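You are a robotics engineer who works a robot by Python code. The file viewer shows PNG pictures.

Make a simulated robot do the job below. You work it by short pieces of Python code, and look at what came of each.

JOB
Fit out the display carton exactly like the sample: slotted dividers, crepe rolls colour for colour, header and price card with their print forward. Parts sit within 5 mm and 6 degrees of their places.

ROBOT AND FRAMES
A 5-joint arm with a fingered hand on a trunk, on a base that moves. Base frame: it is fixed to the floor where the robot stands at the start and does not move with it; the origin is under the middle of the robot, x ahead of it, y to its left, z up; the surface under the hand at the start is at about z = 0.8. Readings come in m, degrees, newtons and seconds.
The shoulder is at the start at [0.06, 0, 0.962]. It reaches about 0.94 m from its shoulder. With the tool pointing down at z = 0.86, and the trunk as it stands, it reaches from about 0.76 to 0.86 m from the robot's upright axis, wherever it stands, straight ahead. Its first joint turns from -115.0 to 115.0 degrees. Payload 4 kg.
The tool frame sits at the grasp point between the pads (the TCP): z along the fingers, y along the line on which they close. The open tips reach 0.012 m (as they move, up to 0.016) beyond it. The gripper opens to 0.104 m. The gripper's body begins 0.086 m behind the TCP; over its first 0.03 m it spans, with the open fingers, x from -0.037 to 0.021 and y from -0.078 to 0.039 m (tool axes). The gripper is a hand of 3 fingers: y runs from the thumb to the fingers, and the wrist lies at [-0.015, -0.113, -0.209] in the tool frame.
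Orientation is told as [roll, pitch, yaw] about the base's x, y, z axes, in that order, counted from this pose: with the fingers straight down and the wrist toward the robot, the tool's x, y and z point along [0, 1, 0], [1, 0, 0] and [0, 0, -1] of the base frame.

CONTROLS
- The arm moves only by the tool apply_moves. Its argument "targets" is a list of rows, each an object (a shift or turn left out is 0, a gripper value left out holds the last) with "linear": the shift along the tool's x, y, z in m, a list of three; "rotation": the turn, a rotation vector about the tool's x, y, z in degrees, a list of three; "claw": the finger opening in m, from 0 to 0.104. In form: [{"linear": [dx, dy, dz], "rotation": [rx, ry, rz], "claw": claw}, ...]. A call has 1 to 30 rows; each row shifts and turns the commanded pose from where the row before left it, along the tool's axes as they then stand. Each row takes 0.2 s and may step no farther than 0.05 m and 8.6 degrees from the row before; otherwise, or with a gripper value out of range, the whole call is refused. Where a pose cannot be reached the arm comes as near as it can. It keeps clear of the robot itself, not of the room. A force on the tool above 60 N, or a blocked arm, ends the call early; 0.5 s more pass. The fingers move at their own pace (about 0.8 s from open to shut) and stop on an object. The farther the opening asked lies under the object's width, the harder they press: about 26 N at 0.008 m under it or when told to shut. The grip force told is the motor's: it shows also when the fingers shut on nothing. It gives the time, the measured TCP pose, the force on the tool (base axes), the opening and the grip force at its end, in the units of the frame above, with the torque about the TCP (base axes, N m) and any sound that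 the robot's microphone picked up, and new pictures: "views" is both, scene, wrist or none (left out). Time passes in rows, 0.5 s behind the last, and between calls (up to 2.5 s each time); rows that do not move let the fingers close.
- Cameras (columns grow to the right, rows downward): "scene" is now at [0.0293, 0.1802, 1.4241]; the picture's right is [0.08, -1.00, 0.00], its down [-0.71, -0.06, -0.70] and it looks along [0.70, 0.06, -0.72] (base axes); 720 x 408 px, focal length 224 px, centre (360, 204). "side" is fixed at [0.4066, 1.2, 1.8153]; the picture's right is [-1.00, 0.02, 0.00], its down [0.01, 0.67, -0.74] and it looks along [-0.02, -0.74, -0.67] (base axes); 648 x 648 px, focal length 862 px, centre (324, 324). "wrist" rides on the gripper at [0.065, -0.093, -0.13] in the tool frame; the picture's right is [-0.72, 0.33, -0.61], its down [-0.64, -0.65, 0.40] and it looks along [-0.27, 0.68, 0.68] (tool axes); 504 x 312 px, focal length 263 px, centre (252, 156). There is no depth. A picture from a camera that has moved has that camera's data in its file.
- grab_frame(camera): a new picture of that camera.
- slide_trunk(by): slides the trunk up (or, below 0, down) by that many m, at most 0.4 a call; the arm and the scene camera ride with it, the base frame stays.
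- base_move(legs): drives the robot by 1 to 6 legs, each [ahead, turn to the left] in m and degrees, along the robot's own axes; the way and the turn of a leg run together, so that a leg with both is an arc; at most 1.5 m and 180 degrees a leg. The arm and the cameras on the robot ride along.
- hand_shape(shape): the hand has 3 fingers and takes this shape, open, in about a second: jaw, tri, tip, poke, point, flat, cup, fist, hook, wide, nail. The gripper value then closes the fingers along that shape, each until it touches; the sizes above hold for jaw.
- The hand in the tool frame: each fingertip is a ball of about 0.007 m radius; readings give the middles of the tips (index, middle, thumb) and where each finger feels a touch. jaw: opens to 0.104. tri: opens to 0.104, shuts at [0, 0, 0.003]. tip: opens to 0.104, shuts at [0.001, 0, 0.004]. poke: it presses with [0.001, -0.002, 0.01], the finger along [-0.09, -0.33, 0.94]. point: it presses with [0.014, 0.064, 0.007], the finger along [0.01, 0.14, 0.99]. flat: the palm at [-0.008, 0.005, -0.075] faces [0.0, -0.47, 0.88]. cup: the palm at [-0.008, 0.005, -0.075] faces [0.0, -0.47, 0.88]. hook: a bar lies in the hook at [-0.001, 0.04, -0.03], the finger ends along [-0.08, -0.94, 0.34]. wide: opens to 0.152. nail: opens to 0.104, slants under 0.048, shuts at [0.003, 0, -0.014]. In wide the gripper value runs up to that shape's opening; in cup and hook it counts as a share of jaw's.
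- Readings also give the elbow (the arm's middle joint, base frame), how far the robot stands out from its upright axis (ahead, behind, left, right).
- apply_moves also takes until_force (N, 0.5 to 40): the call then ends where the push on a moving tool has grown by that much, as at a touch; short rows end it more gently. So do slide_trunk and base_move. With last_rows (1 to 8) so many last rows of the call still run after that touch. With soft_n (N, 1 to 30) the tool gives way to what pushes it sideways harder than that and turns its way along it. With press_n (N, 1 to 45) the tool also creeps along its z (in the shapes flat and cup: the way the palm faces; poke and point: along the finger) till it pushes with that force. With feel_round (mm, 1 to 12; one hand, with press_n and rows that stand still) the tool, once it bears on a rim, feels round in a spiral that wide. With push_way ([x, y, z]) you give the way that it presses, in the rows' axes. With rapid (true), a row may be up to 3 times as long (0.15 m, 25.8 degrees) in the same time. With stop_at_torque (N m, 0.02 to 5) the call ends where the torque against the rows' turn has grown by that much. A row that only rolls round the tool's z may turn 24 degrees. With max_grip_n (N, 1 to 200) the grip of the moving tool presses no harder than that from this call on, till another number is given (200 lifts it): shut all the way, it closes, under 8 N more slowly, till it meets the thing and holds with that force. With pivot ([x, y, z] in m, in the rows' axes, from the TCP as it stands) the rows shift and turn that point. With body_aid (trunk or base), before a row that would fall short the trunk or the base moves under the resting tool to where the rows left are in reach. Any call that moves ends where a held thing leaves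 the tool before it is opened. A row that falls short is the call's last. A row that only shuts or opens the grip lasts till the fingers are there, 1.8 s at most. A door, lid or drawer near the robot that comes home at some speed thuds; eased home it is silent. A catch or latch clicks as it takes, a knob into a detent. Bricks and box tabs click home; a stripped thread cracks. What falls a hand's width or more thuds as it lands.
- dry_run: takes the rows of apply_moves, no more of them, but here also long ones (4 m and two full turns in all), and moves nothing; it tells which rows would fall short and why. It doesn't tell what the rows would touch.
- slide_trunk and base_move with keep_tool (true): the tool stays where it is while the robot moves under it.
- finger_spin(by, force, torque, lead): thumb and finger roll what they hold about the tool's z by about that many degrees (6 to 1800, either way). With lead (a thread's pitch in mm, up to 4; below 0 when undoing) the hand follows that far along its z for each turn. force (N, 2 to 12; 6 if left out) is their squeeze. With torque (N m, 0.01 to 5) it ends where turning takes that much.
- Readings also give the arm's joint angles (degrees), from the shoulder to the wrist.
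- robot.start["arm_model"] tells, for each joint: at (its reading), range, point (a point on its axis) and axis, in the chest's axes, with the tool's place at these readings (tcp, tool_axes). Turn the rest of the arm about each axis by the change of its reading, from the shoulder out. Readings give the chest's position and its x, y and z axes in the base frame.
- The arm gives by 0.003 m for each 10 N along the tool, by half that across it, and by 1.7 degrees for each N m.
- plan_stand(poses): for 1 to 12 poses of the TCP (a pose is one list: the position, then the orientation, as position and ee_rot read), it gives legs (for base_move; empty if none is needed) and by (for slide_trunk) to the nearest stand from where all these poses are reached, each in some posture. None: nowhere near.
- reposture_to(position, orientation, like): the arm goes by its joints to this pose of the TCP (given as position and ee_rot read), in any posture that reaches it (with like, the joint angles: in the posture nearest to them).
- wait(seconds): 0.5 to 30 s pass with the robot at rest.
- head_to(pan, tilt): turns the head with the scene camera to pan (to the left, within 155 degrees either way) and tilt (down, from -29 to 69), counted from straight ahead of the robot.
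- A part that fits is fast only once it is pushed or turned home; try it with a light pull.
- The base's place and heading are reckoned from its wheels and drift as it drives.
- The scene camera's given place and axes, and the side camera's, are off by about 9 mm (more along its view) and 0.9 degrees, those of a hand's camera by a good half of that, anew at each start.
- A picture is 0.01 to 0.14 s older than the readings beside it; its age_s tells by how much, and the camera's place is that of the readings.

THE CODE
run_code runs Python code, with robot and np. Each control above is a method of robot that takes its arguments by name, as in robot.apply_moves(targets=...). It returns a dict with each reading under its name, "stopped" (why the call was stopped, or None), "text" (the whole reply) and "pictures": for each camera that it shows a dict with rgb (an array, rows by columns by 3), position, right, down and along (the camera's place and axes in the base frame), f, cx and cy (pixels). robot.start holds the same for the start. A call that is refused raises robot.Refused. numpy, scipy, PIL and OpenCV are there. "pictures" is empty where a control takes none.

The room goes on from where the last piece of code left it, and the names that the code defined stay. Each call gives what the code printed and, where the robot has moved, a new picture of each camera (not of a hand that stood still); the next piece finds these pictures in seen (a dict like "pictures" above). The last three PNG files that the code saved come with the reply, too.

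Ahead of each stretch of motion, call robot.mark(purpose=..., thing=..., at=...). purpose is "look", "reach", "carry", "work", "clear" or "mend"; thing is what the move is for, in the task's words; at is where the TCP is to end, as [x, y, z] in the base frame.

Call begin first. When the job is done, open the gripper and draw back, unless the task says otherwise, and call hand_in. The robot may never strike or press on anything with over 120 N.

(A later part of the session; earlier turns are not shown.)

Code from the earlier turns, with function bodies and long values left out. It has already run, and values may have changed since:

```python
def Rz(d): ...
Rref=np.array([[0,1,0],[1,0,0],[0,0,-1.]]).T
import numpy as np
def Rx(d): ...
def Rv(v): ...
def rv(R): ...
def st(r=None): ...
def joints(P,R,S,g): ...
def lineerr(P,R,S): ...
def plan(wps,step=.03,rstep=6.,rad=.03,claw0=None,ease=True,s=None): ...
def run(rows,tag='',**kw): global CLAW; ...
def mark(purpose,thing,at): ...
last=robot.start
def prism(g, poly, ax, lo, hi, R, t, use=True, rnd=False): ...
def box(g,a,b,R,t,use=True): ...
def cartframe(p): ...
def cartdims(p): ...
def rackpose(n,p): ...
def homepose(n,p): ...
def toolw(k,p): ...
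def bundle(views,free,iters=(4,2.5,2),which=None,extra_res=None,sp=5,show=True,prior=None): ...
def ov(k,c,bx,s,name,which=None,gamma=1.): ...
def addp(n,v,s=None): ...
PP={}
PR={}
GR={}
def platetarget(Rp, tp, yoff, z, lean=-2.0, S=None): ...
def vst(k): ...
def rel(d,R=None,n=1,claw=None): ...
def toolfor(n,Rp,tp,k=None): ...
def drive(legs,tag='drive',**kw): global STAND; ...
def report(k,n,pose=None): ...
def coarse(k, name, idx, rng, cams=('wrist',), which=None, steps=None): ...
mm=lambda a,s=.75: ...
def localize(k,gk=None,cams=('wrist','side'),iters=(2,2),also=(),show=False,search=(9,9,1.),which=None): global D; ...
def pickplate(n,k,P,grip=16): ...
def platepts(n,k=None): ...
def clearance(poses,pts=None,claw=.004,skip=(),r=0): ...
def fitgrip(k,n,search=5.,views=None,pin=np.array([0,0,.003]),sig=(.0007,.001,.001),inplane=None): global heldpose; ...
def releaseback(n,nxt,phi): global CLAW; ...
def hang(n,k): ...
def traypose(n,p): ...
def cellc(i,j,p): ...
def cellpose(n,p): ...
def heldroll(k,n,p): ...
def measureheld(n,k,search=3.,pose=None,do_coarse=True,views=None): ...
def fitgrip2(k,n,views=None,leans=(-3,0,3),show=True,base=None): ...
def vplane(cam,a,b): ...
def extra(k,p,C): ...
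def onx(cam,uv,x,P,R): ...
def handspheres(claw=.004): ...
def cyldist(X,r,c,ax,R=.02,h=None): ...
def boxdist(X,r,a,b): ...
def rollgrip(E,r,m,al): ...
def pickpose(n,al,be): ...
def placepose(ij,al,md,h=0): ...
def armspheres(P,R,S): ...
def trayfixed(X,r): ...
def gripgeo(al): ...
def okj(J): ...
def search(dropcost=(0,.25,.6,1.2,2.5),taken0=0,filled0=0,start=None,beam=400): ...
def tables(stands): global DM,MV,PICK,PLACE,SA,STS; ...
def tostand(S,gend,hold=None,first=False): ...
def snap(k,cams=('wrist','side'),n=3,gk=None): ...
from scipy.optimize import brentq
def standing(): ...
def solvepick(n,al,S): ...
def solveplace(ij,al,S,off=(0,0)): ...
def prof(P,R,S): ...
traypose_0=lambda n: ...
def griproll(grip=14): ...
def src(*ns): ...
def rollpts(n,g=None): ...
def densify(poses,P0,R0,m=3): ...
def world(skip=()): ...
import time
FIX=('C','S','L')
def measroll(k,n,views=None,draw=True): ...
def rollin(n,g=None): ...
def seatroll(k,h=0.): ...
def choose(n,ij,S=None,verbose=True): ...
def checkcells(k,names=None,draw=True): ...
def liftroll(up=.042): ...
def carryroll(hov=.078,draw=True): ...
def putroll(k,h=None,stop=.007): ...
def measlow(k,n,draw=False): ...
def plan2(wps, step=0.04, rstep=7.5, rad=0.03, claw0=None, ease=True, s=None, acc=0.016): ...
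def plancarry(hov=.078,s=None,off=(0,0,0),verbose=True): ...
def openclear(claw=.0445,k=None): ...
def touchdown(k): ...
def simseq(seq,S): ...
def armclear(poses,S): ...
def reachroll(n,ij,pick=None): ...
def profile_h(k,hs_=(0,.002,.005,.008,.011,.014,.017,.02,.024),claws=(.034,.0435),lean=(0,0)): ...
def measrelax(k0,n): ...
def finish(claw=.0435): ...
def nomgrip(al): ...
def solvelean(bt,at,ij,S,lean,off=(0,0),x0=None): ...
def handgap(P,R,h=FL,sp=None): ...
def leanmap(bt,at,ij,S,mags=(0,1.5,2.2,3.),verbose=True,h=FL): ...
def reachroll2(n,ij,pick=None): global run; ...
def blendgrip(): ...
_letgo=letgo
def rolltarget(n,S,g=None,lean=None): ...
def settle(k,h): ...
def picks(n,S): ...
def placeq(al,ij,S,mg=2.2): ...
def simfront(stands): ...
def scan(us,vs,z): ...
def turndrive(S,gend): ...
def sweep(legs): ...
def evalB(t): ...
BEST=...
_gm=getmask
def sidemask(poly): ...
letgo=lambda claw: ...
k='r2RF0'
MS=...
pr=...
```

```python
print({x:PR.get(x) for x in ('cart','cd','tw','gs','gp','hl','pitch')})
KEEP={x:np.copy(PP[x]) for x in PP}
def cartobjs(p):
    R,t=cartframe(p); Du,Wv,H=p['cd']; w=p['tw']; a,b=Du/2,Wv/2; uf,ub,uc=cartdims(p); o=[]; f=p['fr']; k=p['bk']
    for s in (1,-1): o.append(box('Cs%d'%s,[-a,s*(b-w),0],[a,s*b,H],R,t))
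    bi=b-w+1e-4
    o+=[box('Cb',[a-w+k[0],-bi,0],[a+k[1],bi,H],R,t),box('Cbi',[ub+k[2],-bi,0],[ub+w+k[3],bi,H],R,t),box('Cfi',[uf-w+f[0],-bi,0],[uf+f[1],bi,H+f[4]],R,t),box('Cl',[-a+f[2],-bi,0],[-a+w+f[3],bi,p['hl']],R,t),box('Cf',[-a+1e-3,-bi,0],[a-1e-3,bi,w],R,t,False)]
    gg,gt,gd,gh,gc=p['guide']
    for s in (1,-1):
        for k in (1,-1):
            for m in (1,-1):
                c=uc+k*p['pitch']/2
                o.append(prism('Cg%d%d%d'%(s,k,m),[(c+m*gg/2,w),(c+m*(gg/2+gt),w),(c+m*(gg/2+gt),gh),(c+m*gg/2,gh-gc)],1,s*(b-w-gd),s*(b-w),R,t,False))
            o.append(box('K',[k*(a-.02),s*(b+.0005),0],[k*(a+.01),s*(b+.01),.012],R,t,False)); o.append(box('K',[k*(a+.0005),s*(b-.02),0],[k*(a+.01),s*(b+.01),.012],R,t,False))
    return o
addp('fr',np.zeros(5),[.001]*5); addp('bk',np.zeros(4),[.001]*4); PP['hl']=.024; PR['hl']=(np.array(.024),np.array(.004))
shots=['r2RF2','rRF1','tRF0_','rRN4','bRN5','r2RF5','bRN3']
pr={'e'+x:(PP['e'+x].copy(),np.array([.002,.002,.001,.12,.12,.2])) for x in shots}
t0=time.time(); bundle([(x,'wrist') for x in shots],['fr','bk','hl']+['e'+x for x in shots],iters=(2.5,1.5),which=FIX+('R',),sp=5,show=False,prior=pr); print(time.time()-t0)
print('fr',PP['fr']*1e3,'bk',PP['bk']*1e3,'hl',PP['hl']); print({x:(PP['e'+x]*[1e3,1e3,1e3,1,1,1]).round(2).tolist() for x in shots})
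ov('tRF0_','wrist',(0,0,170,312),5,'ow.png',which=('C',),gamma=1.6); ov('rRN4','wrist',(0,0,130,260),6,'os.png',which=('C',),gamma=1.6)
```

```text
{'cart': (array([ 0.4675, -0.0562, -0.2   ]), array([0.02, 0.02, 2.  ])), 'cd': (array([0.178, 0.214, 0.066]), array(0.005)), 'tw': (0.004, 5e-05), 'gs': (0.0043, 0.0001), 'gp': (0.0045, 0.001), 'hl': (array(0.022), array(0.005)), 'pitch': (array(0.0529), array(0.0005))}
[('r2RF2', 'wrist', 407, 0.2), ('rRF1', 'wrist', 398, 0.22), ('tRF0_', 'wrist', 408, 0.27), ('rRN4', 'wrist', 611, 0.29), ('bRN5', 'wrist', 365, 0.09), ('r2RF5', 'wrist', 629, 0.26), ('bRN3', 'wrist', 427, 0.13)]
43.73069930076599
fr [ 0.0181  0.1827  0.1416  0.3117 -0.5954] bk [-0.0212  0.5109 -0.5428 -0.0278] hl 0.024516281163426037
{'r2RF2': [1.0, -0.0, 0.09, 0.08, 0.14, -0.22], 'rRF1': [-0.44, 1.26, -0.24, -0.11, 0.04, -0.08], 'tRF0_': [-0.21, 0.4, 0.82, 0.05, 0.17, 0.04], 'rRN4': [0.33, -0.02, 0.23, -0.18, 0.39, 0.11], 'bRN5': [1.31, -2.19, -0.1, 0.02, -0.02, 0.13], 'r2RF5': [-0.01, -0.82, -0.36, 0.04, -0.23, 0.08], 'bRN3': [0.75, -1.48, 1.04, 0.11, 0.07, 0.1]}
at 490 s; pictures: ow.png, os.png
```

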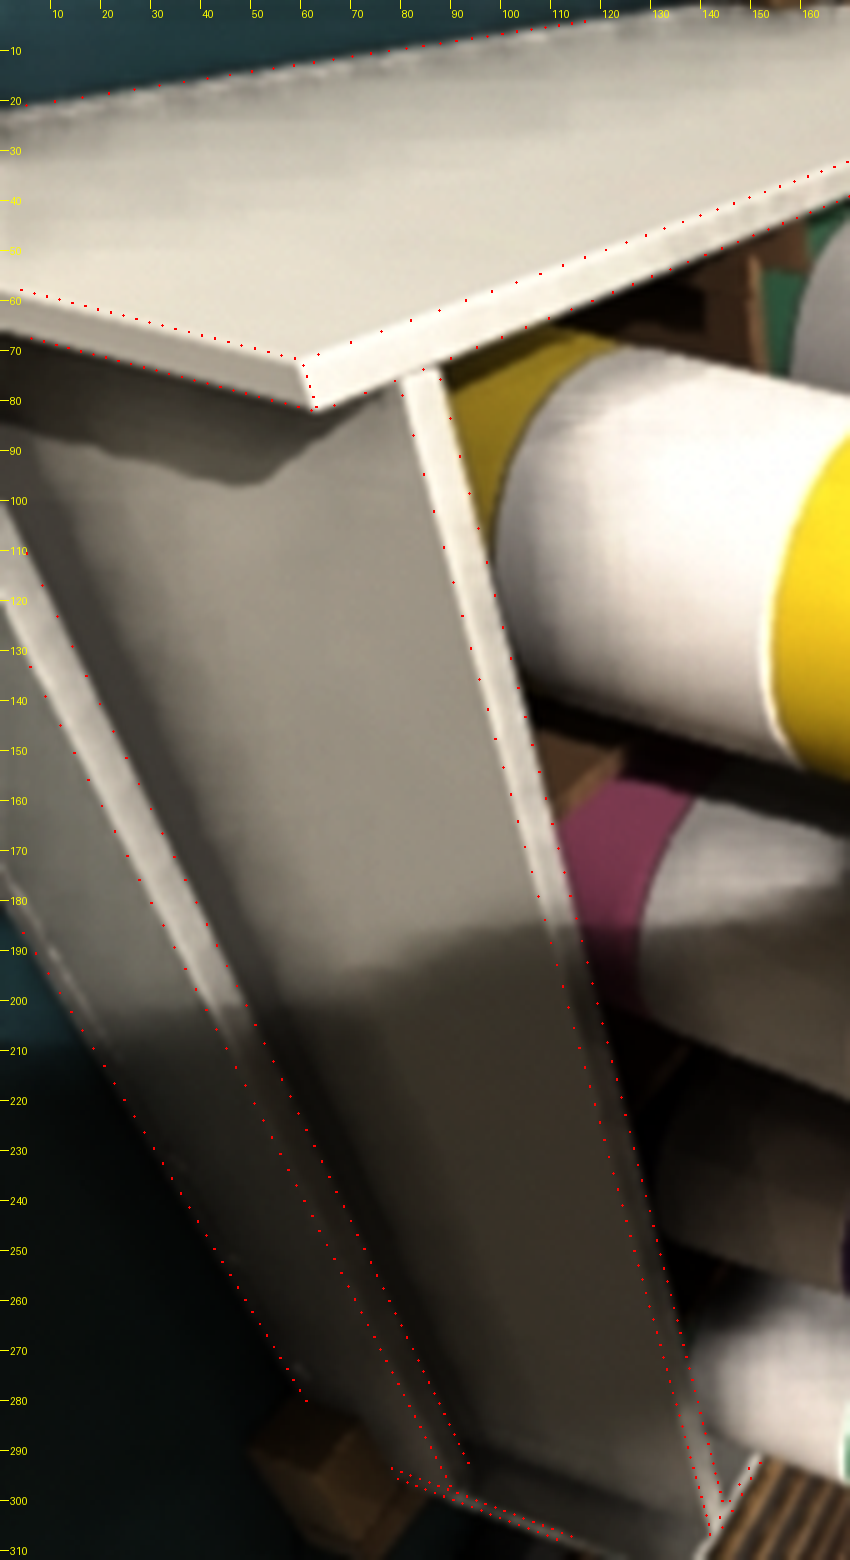

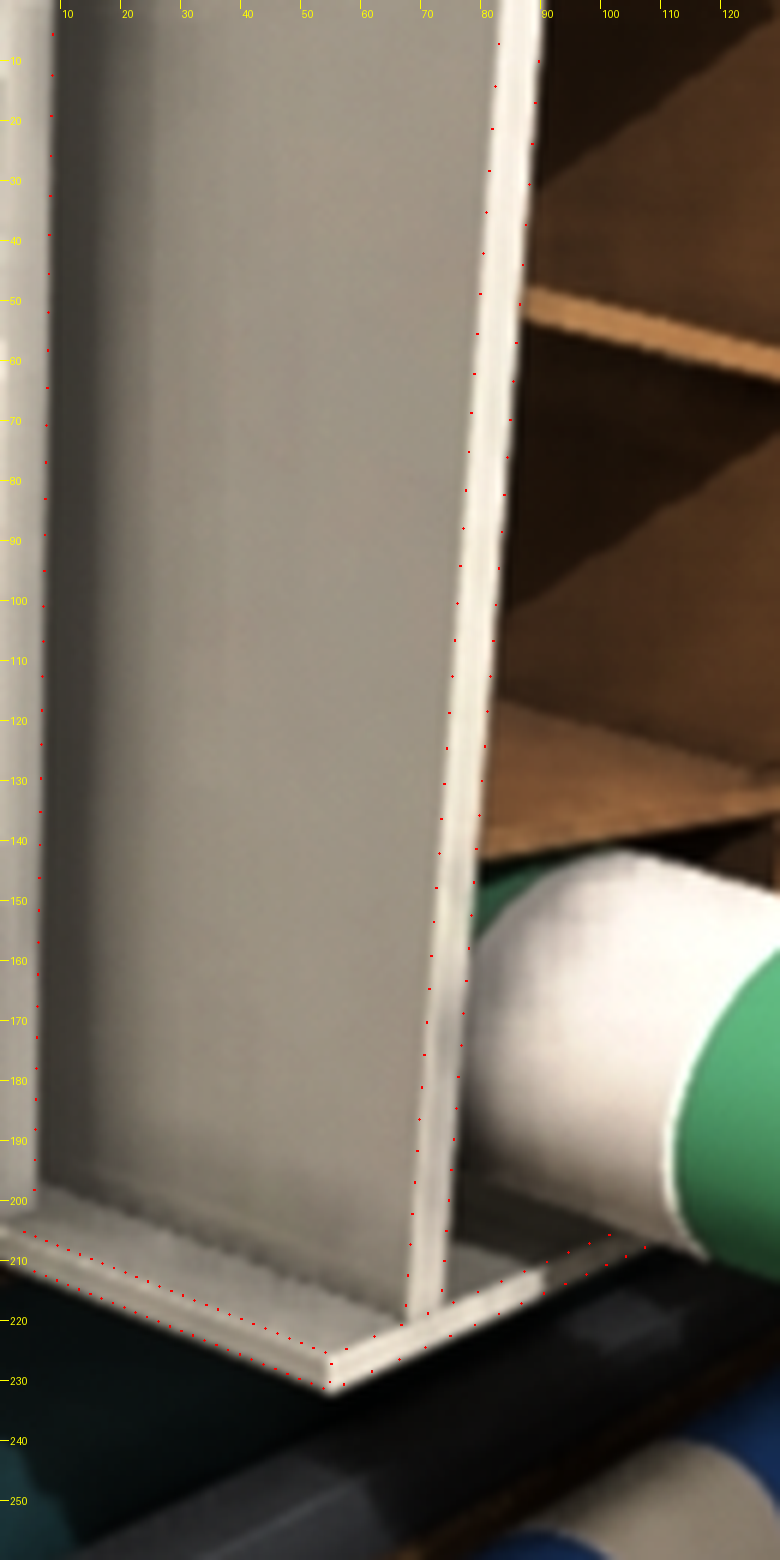

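```python
s=st(); legs=[[0.,float(71.5-s['g'])]]; ps=sweep(legs); clearance(ps,claw=.042); print(legs,ps[-1][0])
Rp,tp=rackpose('H',PP); mark('reach','header',tp+Rp@[0,0,PP['hh']-.013])
drive(legs)
k='55'; snap(k,n=6); localize(k,search=(8,8,1.5)); print(st()['S'],st()['g'])
ov(k,'wrist',(0,0,504,312),2,'ow.png')
print(platetarget(Rp,tp,0,PP['hh']-.013,lean=-3.))
```

```text
clear: hand (0.0243, 'RF0', 0, 0) part None of 11
[[0.0, 15.217641532407058]] [0.4667 0.0894 0.989 ]
drive t 491.3 p [0.4669 0.0902 0.9903] hpr [-22.5 -27.9 -64.9] F [ 0.1 -0.   0.8] T [0.02 0.   0.05] w 0.0424 gf 0.1 | stop: None
   base [-0.0015  0.2475  1.0406] 71.62
coarse e55 [-0.0013 -0.0013 -0.5   ] best 3175 next 2885 median 1777
[('55', 'wrist', 377, 0.21), ('55', 'side', 1054, 0.18)]
D [ 0.0147 -0.0012 -0.8383] e [-0.   0.   0.4] 
[0.0178 0.3059 1.0406] 71.24695575951144
(array([0.664 , 0.3024, 1.0322]), np.float64(-1.5266592973577167), np.float64(-1.7073960987172412), array([-1.0637, -0.    ,  0.    ]))
at 491 s; pictures: scene, wrist, side, ow.png
```

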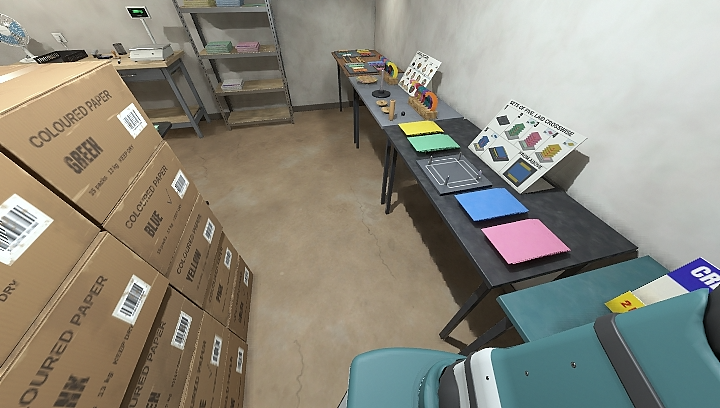

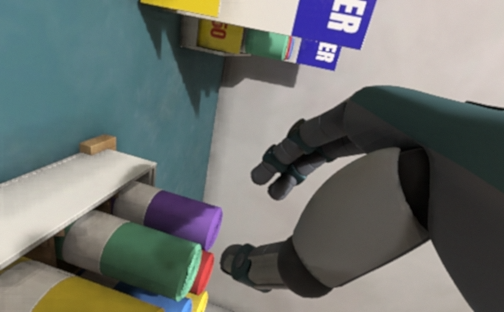

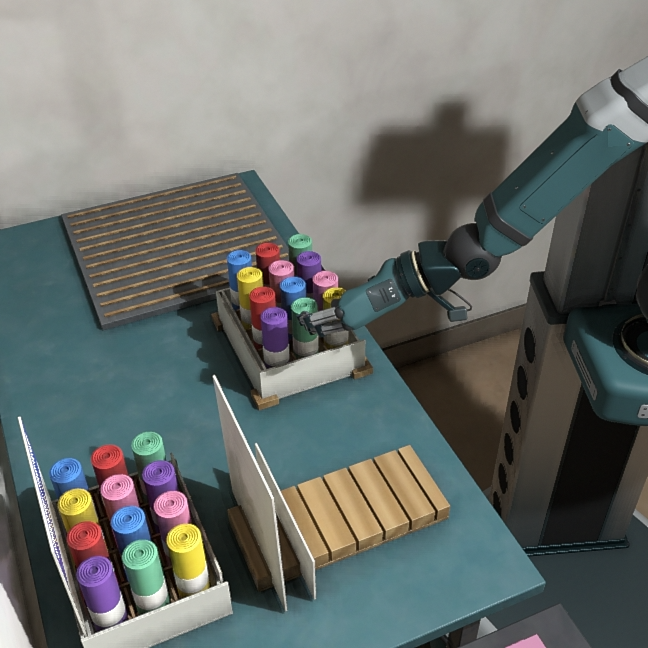

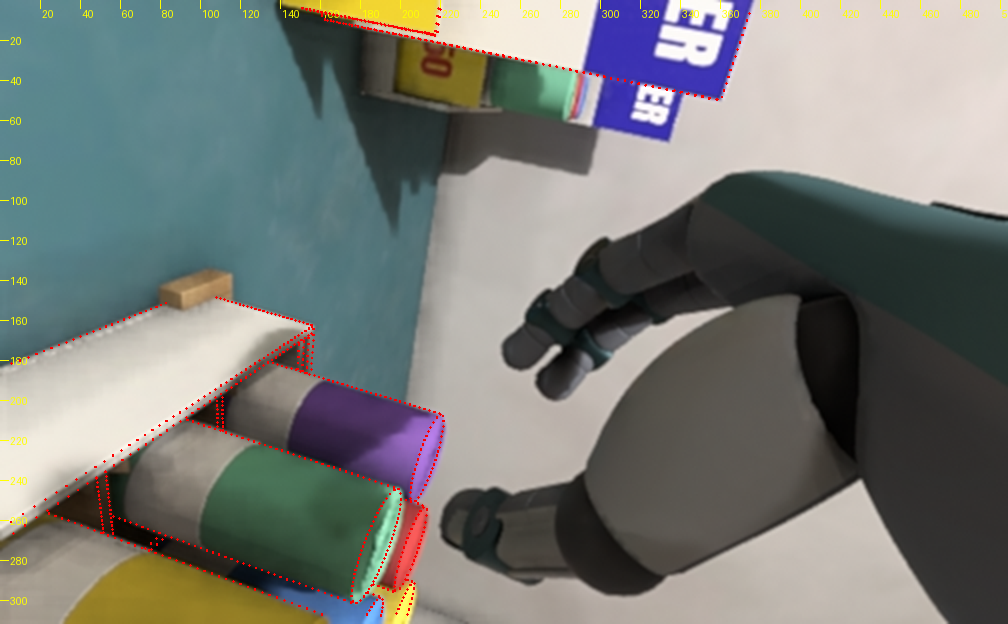

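```python
PH,pi,ro,e=platetarget(Rp,tp,0,PP['hh']-.013,lean=-3.); s=st(); mark('reach','header',PH)
rows=plan2([[.55,.2,1.085,-14,-28,.03],[*(PH+[0,0,.062]),pi,ro,.022],[*(PH+[0,0,.034])]],step=.045,rstep=8,rad=[.15,.03],acc=.02)
print(len(rows),plan.bad); clearance(densify(plan.poses,s['p'],s['R']),claw=.03)
run(rows,'above H',max_grip_n=16); k='56'; snap(k,n=6)
coarse(k,'e'+k,(0,1,2),(mm(4.5),mm(4.5),mm(1.5)),which=('H','B','P'))
bundle([(k,'wrist'),(k,'side')],['e'+k,'rH'],iters=(2.5,2),which=('H','B','P','C','R'),sp=3,prior={'e'+k:(np.zeros(6),np.array([.003,.003,.001,.1,.1,.2])),'rH':(PP['rH'].copy(),np.array([.0003,.001,.1,.3]))})
Rp,tp=rackpose('H',PP); PH=tp+Rp@[0,0,PP['hh']-.013]; Pw,Rw=toolw(k,PP); print('to go',((PH-Pw)*1e3).round(1),'hand rel plate',rv(Rp.T@Rw@Rref.T@Rp@Rp.T).round(2))
ov(k,'wrist',(0,0,504,312),3,'ow.png')
```

```text
11 False
clear: hand (0.0198, 'H', 0, 32) part None of 33
above H t 494.7 p [0.662  0.3009 1.0664] hpr [-1.7 -1.3 -1.6] F [-0.2  0.4 -0.7] T [0.05 0.01 0.  ] w 0.0221 gf 0.0 | stop: None
    ["joints allow a turn about the tool's z of: [0.0, 0.0]"]
coarse e56 [ 0.      0.     -0.0008] best 1889 next 1572 median 1059
e56 [ 0.      0.0005 -0.0005 -0.0105  0.0294  0.1705] +- [0.0002 0.0003 0.0003 0.0667 0.0538 0.0613]
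rH [-0.0001 -0.0004 -0.0554  1.5013] +- [0.0001 0.0002 0.0598 0.0485]
[('56', 'wrist', 310, 0.11), ('56', 'side', 914, 0.14)]
to go [  1.9   1.  -33.5] hand rel plate [-1.02 -2.93  0.  ]
at 495 s; pictures: scene, wrist, side, ow.png
```

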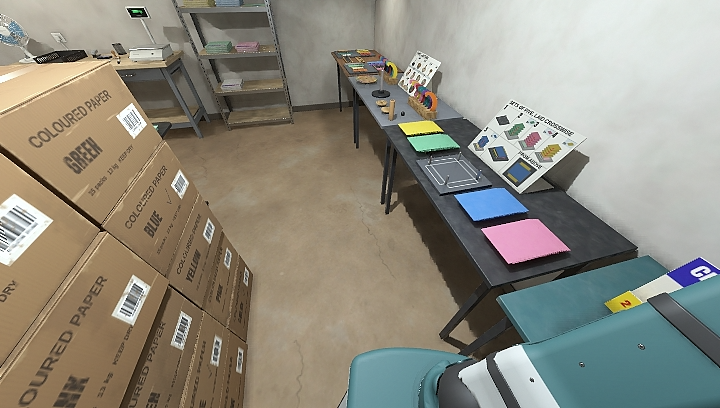

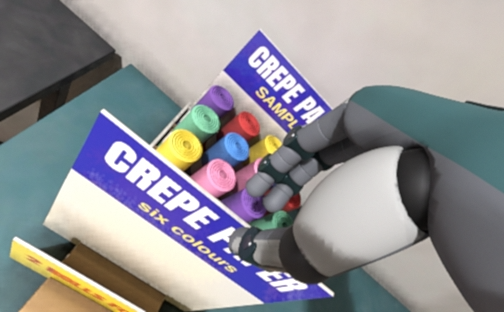

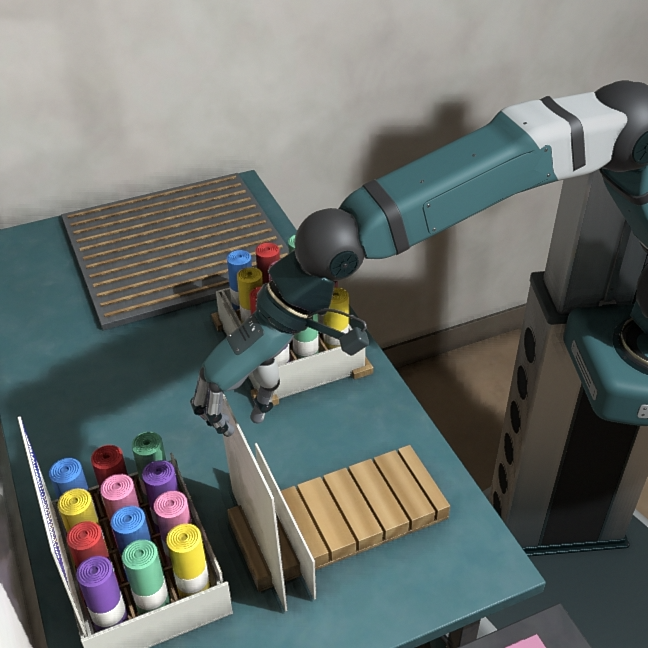

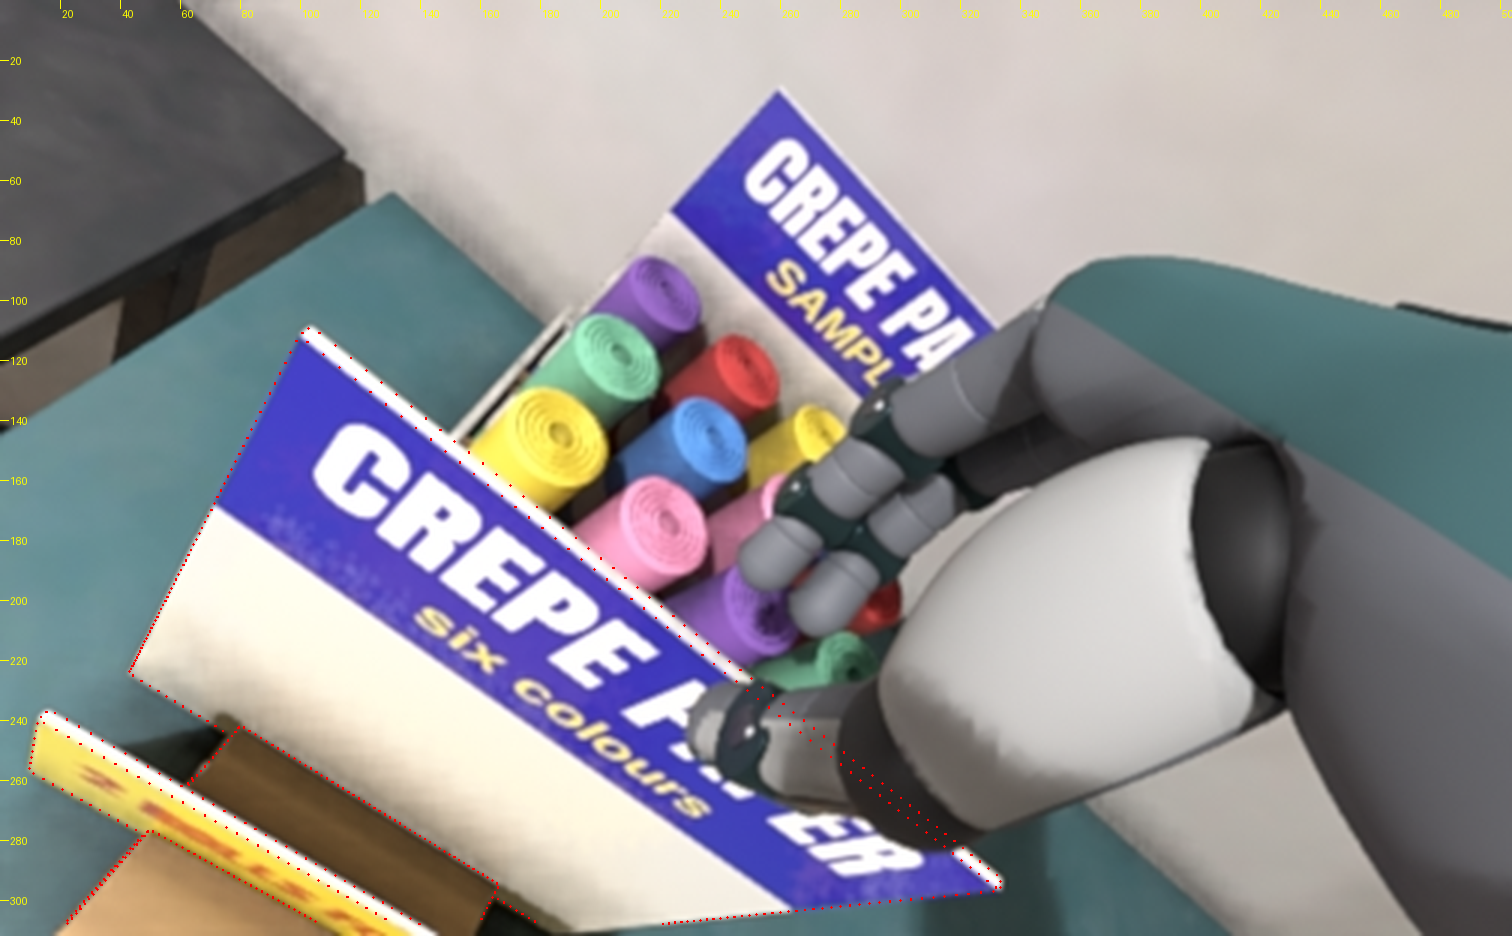

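```python
pickplate('H',k,PH+[-.0005,0,0],grip=16)
print(last['text'].split('touch')[1].split('\n')[0])
s=st(); Rh,th=homepose('H',PP); mark('carry','header',th+[0,0,PP['hh']-.013])
run(rel([0,0,.008],s['R'],2)+rel([0,0,.024],s['R'],2),'draw out',until_force=5)
assert not last['stopped']
k='57'; hang('H',k); report(k,'H',rackpose('H',PP))
ov(k,'wrist',(0,0,504,312),3,'ow.png',which=('H','P','B'))
```

```text
down t 496.4 p [0.6647 0.3025 1.0333] hpr [-1.5 -1.5 -1.5] F [-0.8  0.6 -0.2] T [ 0.    0.01 -0.02] w 0.0221 gf 0.0 | stop: None
    ["joints allow a turn about the tool's z of: [0.0, 0.0]"]
[('56a', 'wrist', 198, 0.12)]
off target [1.1 0.4 0. ]
shut t 497.9 p [0.6646 0.3025 1.0334] hpr [-1.5 -1.5 -1.5] F [ 0.3  0.2 -0.3] T [0.   0.01 0.01] w 0.0 gf 16.1 | stop: None
    ['mean force: [0.02, 0.01, 0.36]', 'touch: [[0.006, 0.0025, 0.0023], [-0.0111, 0.0013, 0.0044], [-0.0003, -0.0017, 0.0036]]', "joints allow a turn about the tool's z of: [0.0, 0.0]"]
[[0.0064, 0.007, 0.0044], [-0.0111, 0.0073, 0.0039], [0.0004, -0.0068, 0.0028]]
: [[0.006, 0.0025, 0.0023], [-0.0111, 0.0013, 0.0044], [-0.0003, -0.0017, 0.0036]]
draw out t 499.7 p [0.6658 0.3019 1.0657] hpr [-1.6 -1.5 -1.6] F [0.2 0.5 0. ] T [-0.01 -0.03  0.  ] w 0.0 gf 15.3 | stop: None
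    ['touch: [[0.0071, 0.0022, 0.0038], [-0.0111, 0.0026, 0.0043], [-0.0002, -0.0008, 0.0029]]', "joints allow a turn about the tool's z of: [0.0, 0.0]"]
[('57', 'wrist', 114, 0.15)]
coarse _r [ 0.4  1.  -1. ] best 1886 next 1525 median 868
gH [-0.0033  0.0008  0.0003  0.2075  1.1297 -0.713 ] +- [0.0001 0.0002 0.0002 0.0718 0.0358 0.0617]
[('57', 'wrist', 168, 0.12), ('57', 'side', 161, 0.2)]
pinch shift mm [ 1.1 -0.1  0.2]
H rel home mm [-3.2  0.6 32.8] deg [ 0.23  1.13 -0.76] ends [array([-1.8,  0.6, 33.2]), array([-4.6,  0.6, 32.4])]
at 500 s; pictures: scene, wrist, side, ow.png
```

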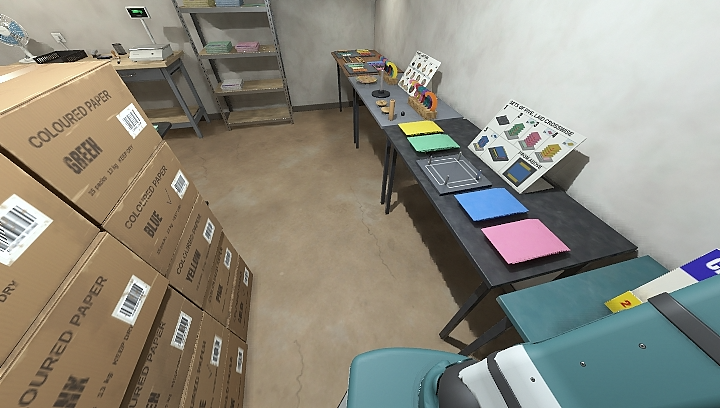

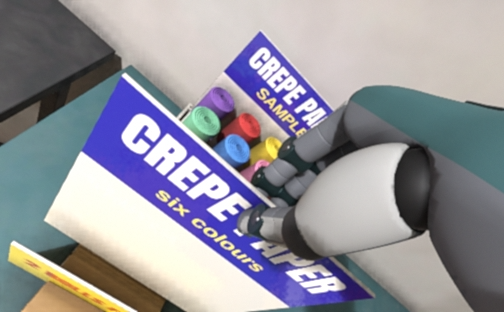

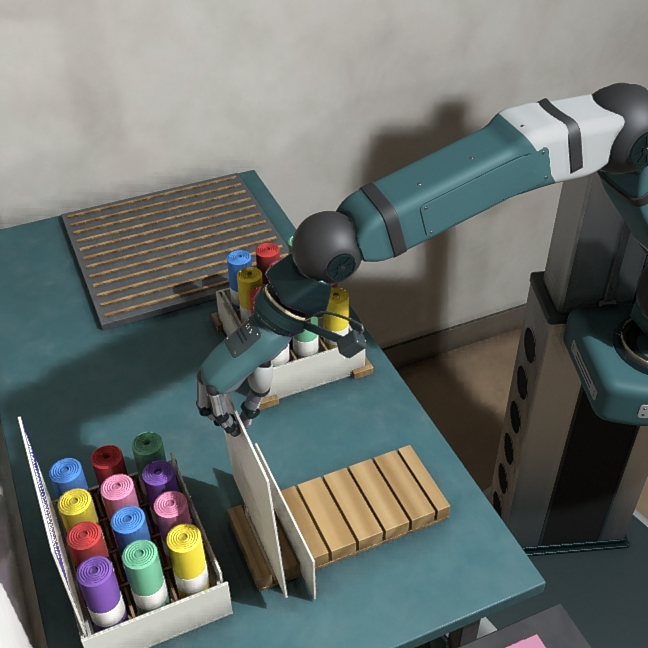

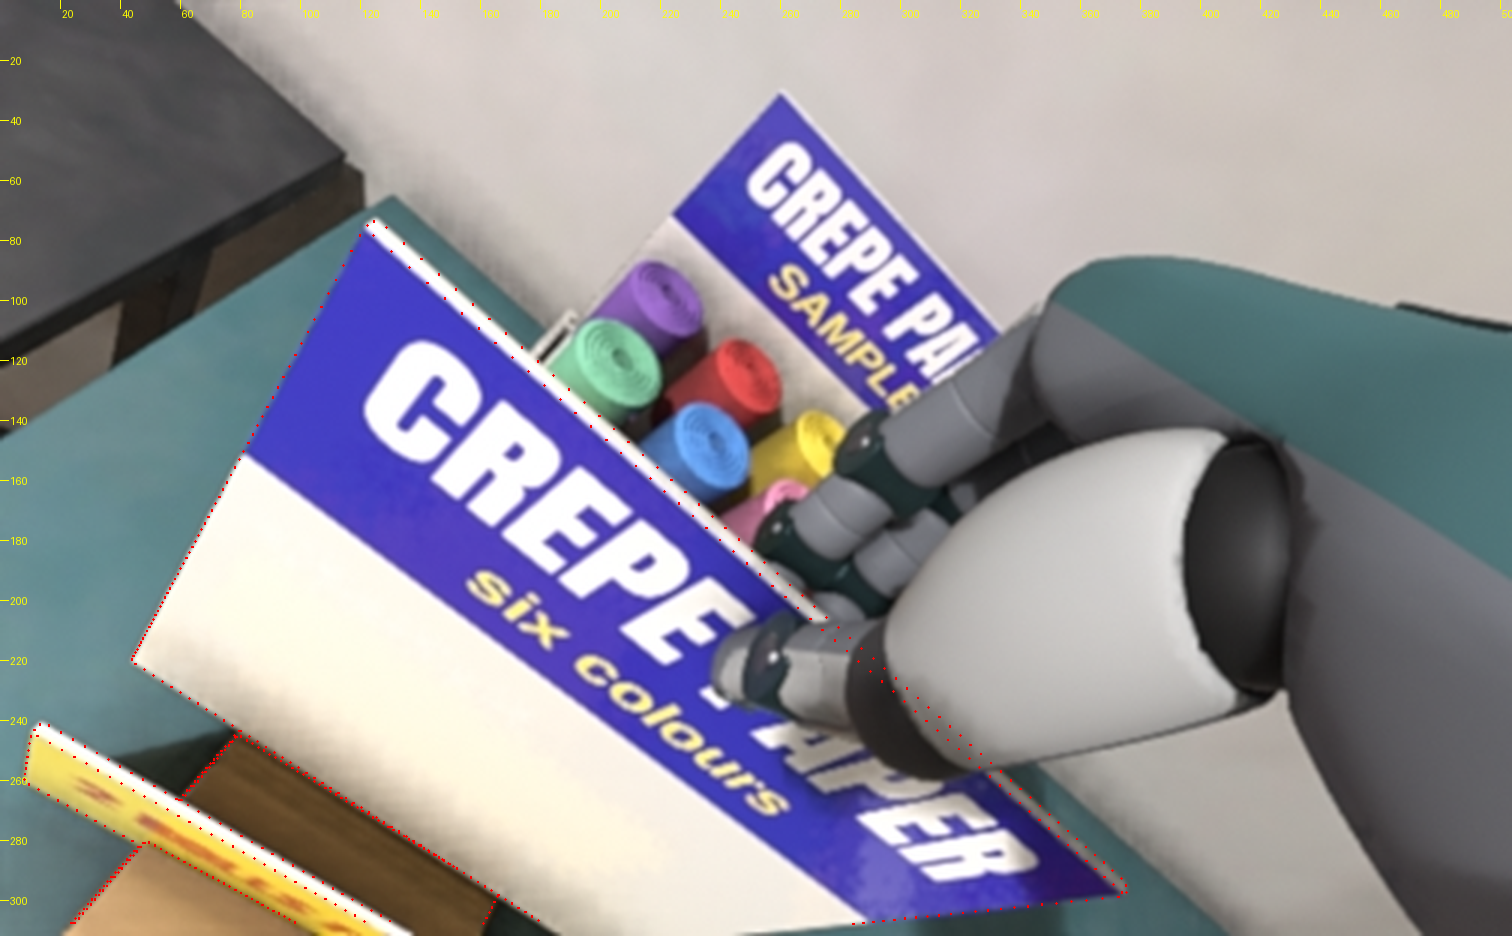

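```python
PHI=-1.4
Rt=Rh@Rx(PHI); tt=th+Rh@[0,0,.066+.008]
Pf,Rf=toolfor('H',Rt,tt); s=vst(k); dirv=np.array([np.cos(np.radians(s['g'])),np.sin(np.radians(s['g'])),0])
L=brentq(lambda L:lineerr(Pf,Rf,s['S']+L*dirv),-.6,-.1); S2=s['S']+L*dirv; print('L',L,'S2',S2,'J',joints(Pf,Rf,S2,s['g']),joints(Pf-[0,0,.074],Rf,S2,s['g']))
Ppre=Pf-L*dirv+[.018,0,.036]; pr=prof(Pf,Rf,S2); print(Ppre,pr,joints(Ppre,Rf,s['S'],s['g']))
rows=plan2([[*(s['p']+[0,0,.03])],[*Ppre,*pr]],step=.03,rstep=3,rad=.03,s=s,acc=.012); print(len(rows),plan.bad)
pts=platepts('H'); poses=plan.poses+[(Ppre+L*f*dirv,plan.poses[-1][1]) for f in np.linspace(0,1,25)]
clearance(poses[1:],pts,skip=('B2','B3')); clearance(poses[3:],pts)
# the base's own room
for f in (0,.5,1): c=s['c']+L*f*dirv; print(c[:2].round(3),[(c[:2]+Rz(s['g'])[:2,:2]@[a,b]).round(2).tolist() for a in (.286,-.286) for b in (.326,-.326)])
```

```text
L -0.35984286944199306 S2 [-0.098  -0.0344  1.0405] J [73.7592 22.7299 78.812  37.378  -3.9719  0.5839] [73.7592 25.2339 87.2016 26.4845 -3.9719  0.5543]
[0.6837 0.2901 1.1395] [np.float64(-4.080062211476458), np.float64(-3.9718614267213104)] [73.6743 25.9507 68.2293 44.7399 -3.9079  0.6167]
5 False
clear: hand (9, None, None, 0) part (0.0183, 'P', 100, 17) of 29
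clear: hand (9, None, None, 0) part (0.0183, 'P', 100, 15) of 27
[-0.001  0.249] [[-0.22, 0.62], [0.4, 0.41], [-0.4, 0.08], [0.22, -0.13]]
[-0.059  0.079] [[-0.28, 0.45], [0.34, 0.24], [-0.46, -0.09], [0.16, -0.3]]
[-0.117 -0.092] [[-0.33, 0.28], [0.28, 0.07], [-0.52, -0.26], [0.1, -0.47]]
at 500 s; pictures: none, as the robot has not moved
```

```python
run(rows,'lift H'); assert not last['stopped']
drive([[float(L),0.]])
k='58'; snap(k,n=8); localize(k,search=(9,9,1.25),which=tuple(['C','B','R','Y','S','L','P'])); print(st()['S'])
fitgrip(k,'H',search=3); report(k,'H')
ov(k,'wrist',(0,0,504,312),3,'ow.png'); ov(k,'side',(170,130,380,400),5,'os.png')
```

```text
lift H t 501.0 p [0.6813 0.2892 1.1403] hpr [-2.5 -4.3 -4. ] F [ 0.2  0.9 -1.7] T [ 0.01  0.02 -0.01] w 0.0 gf 15.8 | stop: None
    ['touch: [[0.0072, 0.0024, 0.0041], [-0.0116, 0.0014, 0.0043], [0.0002, -0.001, 0.0029]]', "joints allow a turn about the tool's z of: [0.0, 0.0]"]
drive t 503.6 p [ 0.5678 -0.0536  1.1405] hpr [-2.5 -4.3 -4. ] F [-0.1  0.2 -0.6] T [ 0.02 -0.02  0.  ] w 0.0 gf 16.2 | stop: None
    ['touch: [[0.0051, 0.0015, 0.0029], [-0.0127, 0.0009, 0.0027], [-0.0013, -0.0009, 0.0029]]']
   base [-0.1164 -0.0944  1.0412] 71.21
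coarse e58 [-0.0015  0.0023  0.25  ] best 965 next 946 median 628
[('58', 'wrist', 119, 0.25), ('58', 'side', 850, 0.18)]
D [ 0.0129  0.0016 -0.9025] e [-0.   0.   0.1] 
[-0.0989 -0.0347  1.0412]
coarse _r [ 0.7 -1.  -3. ] best 1213 next 1156 median 724
gH [-0.001  -0.0004  0.001  -0.2749  0.2224 -4.6211] +- [0.0002 0.001  0.0004 0.2149 0.0688 0.1115]
[('58', 'wrist', 98, 0.23), ('58', 'side', 125, 0.35)]
pinch shift mm [-0.1  0.5  0.9]
H rel home mm [ 18.6  -1.1 111.9] deg [-1.84 -1.17 -3.85] ends [array([ 25.6,  -1.3, 108.7]), array([ 11.7,  -0.8, 115.2])]
at 504 s; pictures: scene, wrist, side, ow.png, os.png
```

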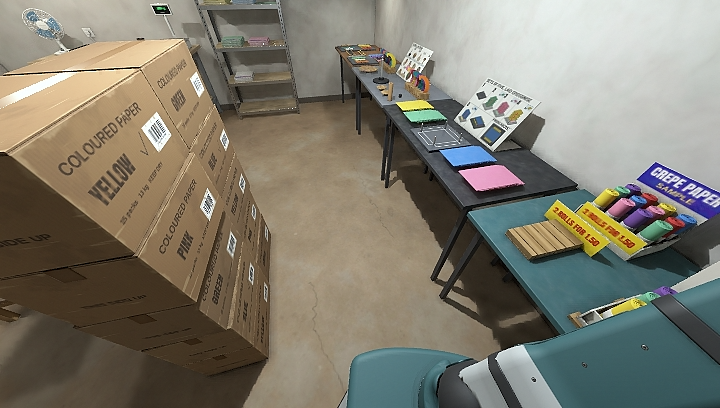

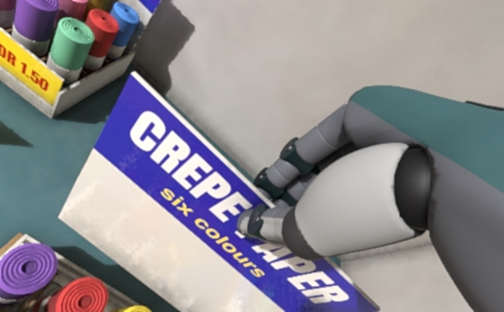

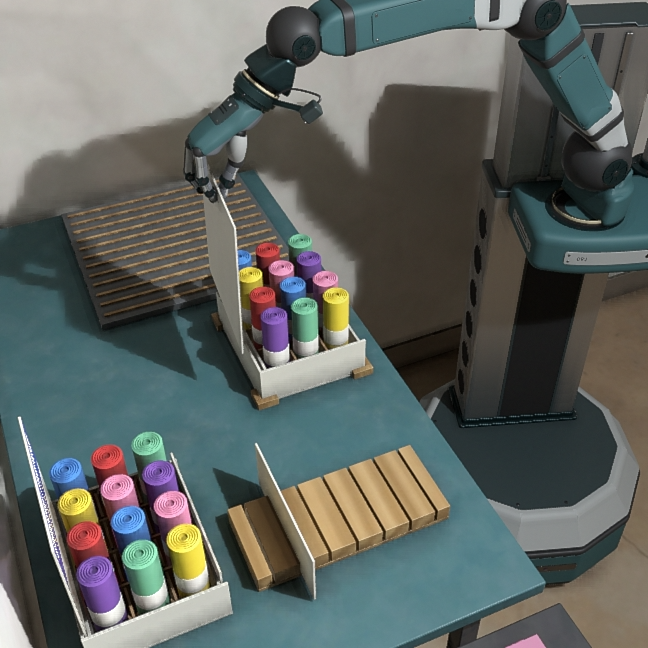

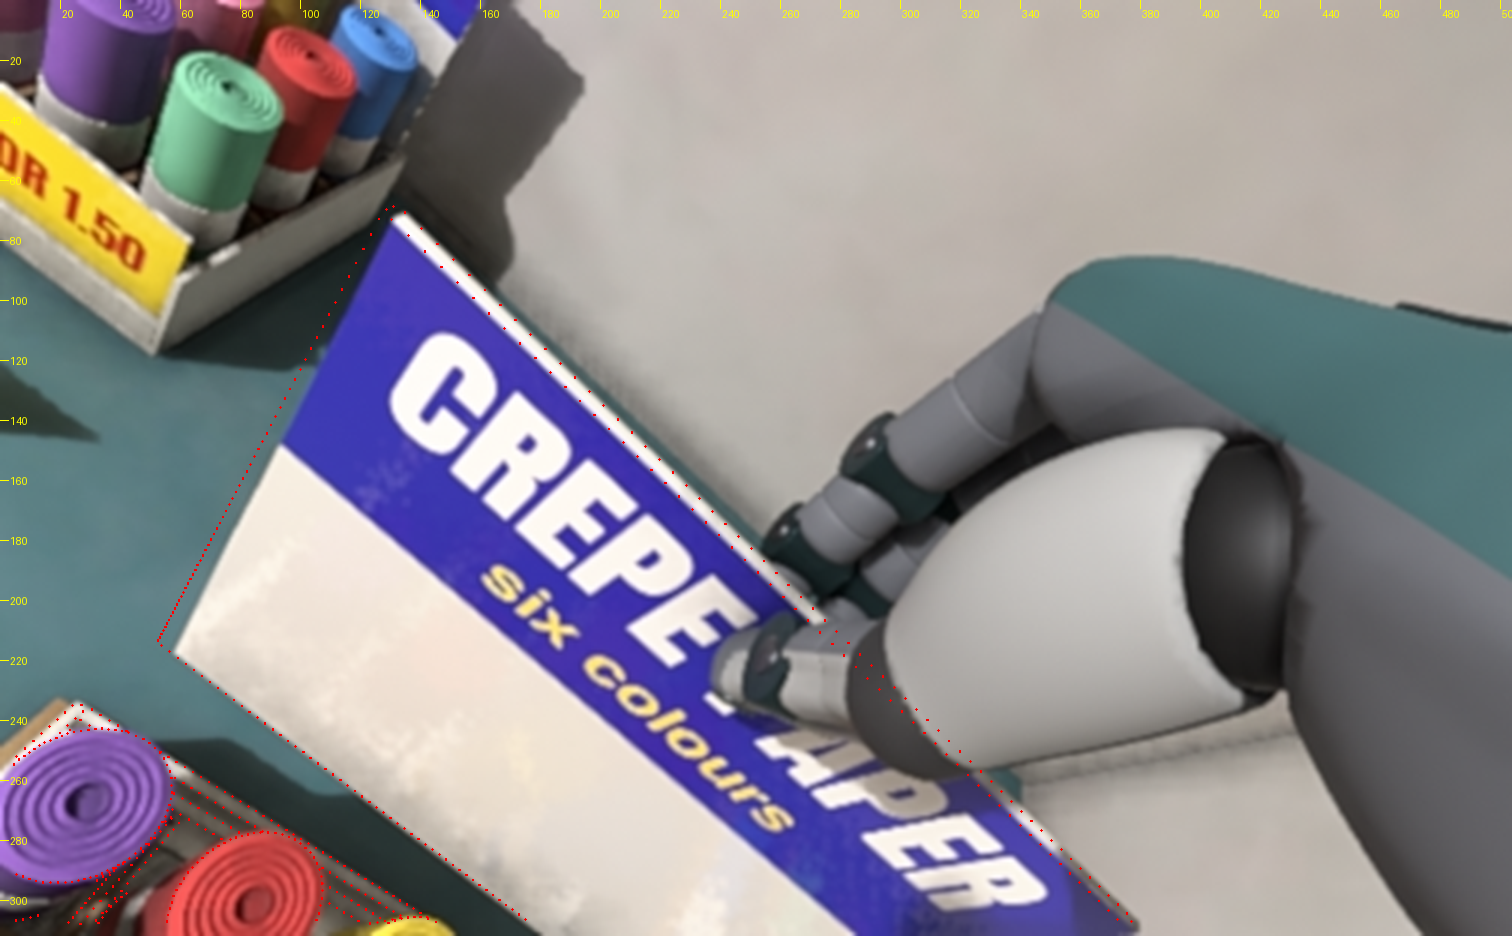

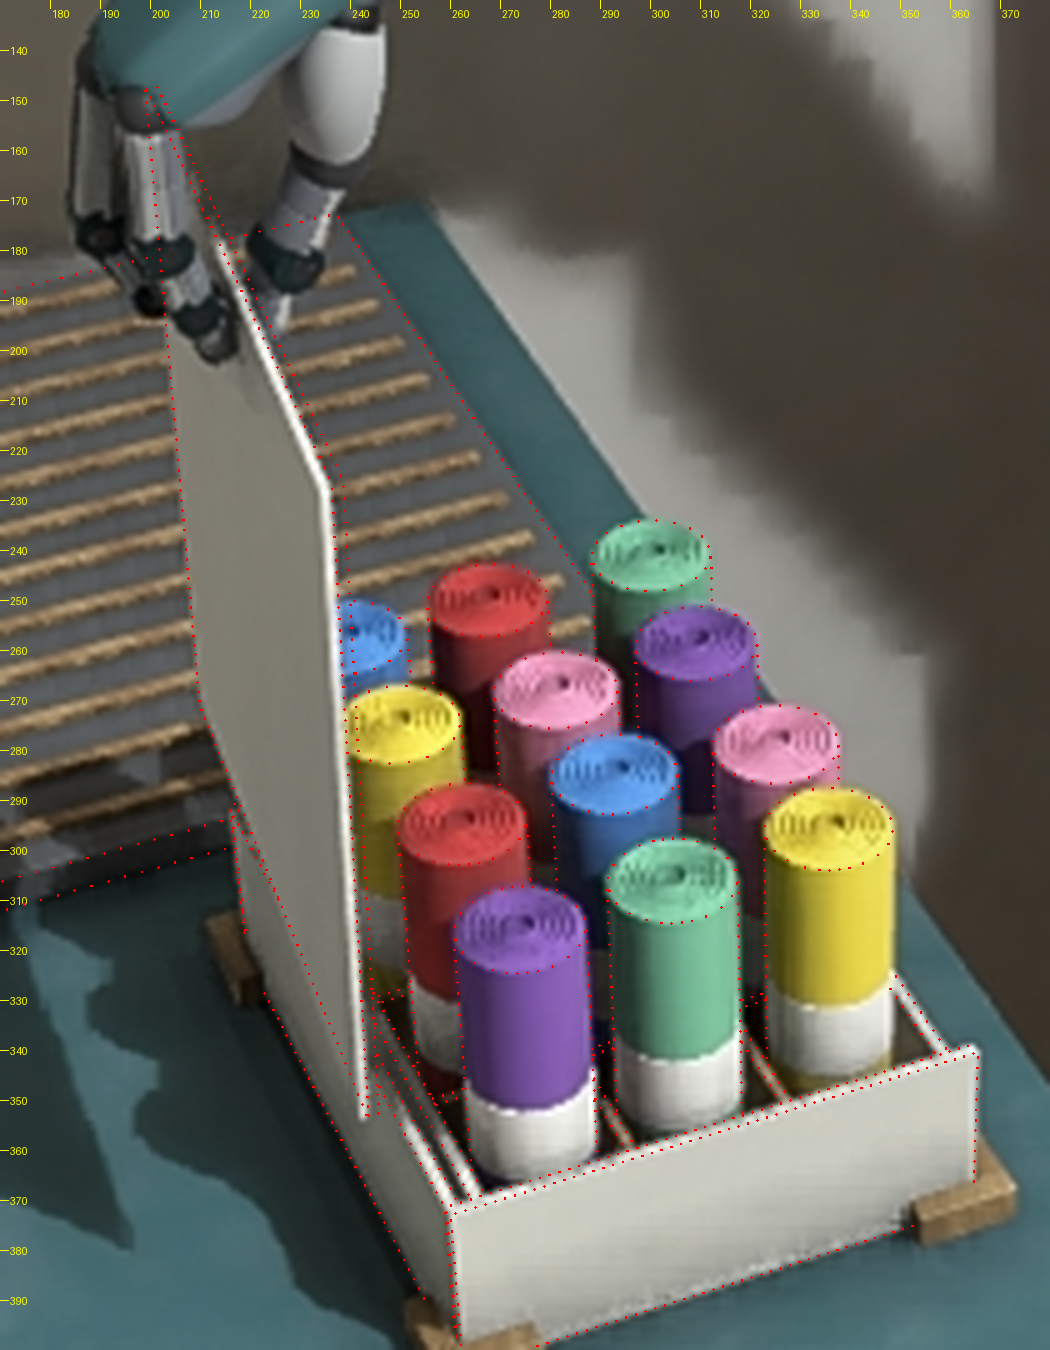

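```python
fitgrip(k,'H',search=4,inplane=3); report(k,'H')
R0_,t0=GR['H']
def freefit(k,n,views=None,iters=(4,3,2,1.5),sig=(.0015,.003,.002)):
    gk='g'+n; R0_,t0=GR[n]; q=R0_.T@(np.array([0,0,.003])-t0); ex=lambda p:(p[gk][:3]+Rv(p[gk][3:])@q-q)/np.array(sig)
    PR[gk]=(PP[gk].copy(),np.array([.01]*3+[5]*3)); bundle(views or [(k,'wrist'),(k,'side')],[gk],iters=iters,which=n,extra_res=ex,sp=2,show=False)
    print(PP[gk],'pinch shift mm',(ex(PP)*np.array(sig)*1e3).round(1))
freefit(k,'H'); report(k,'H')
ov(k,'wrist',(0,0,504,312),3,'ow.png',which=('H','C','R')); ov(k,'side',(170,130,300,400),5,'os.png',which=('H',))
```

```text
coarse _r [-1.  0. -1.] best 1674 next 1391 median 882
gH [-0.0014 -0.0062 -0.0002 -1.4625  0.6257 -5.4194] +- [0.0001 0.0002 0.0002 0.0805 0.042  0.0739]
[('58', 'wrist', 150, 0.1), ('58', 'side', 147, 0.08)]
pinch shift mm [ 1.3 -0.7 -0.3]
H rel home mm [ 18.3  -6.8 110.9] deg [-3.02 -0.79 -4.66] ends [array([ 26.7,  -7.3, 105.6]), array([  9.9,  -6.4, 116.3])]
[('58', 'wrist', 160, 0.09), ('58', 'side', 218, 0.11)]
[-0.0012 -0.0063 -0.0002 -1.4849  0.6045 -5.3961] pinch shift mm [ 1.4 -0.7 -0.3]
H rel home mm [ 18.5  -6.9 110.9] deg [-3.05 -0.81 -4.64] ends [array([ 26.9,  -7.4, 105.5]), array([ 10.2,  -6.4, 116.3])]
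at 504 s; pictures: ow.png, os.png
```

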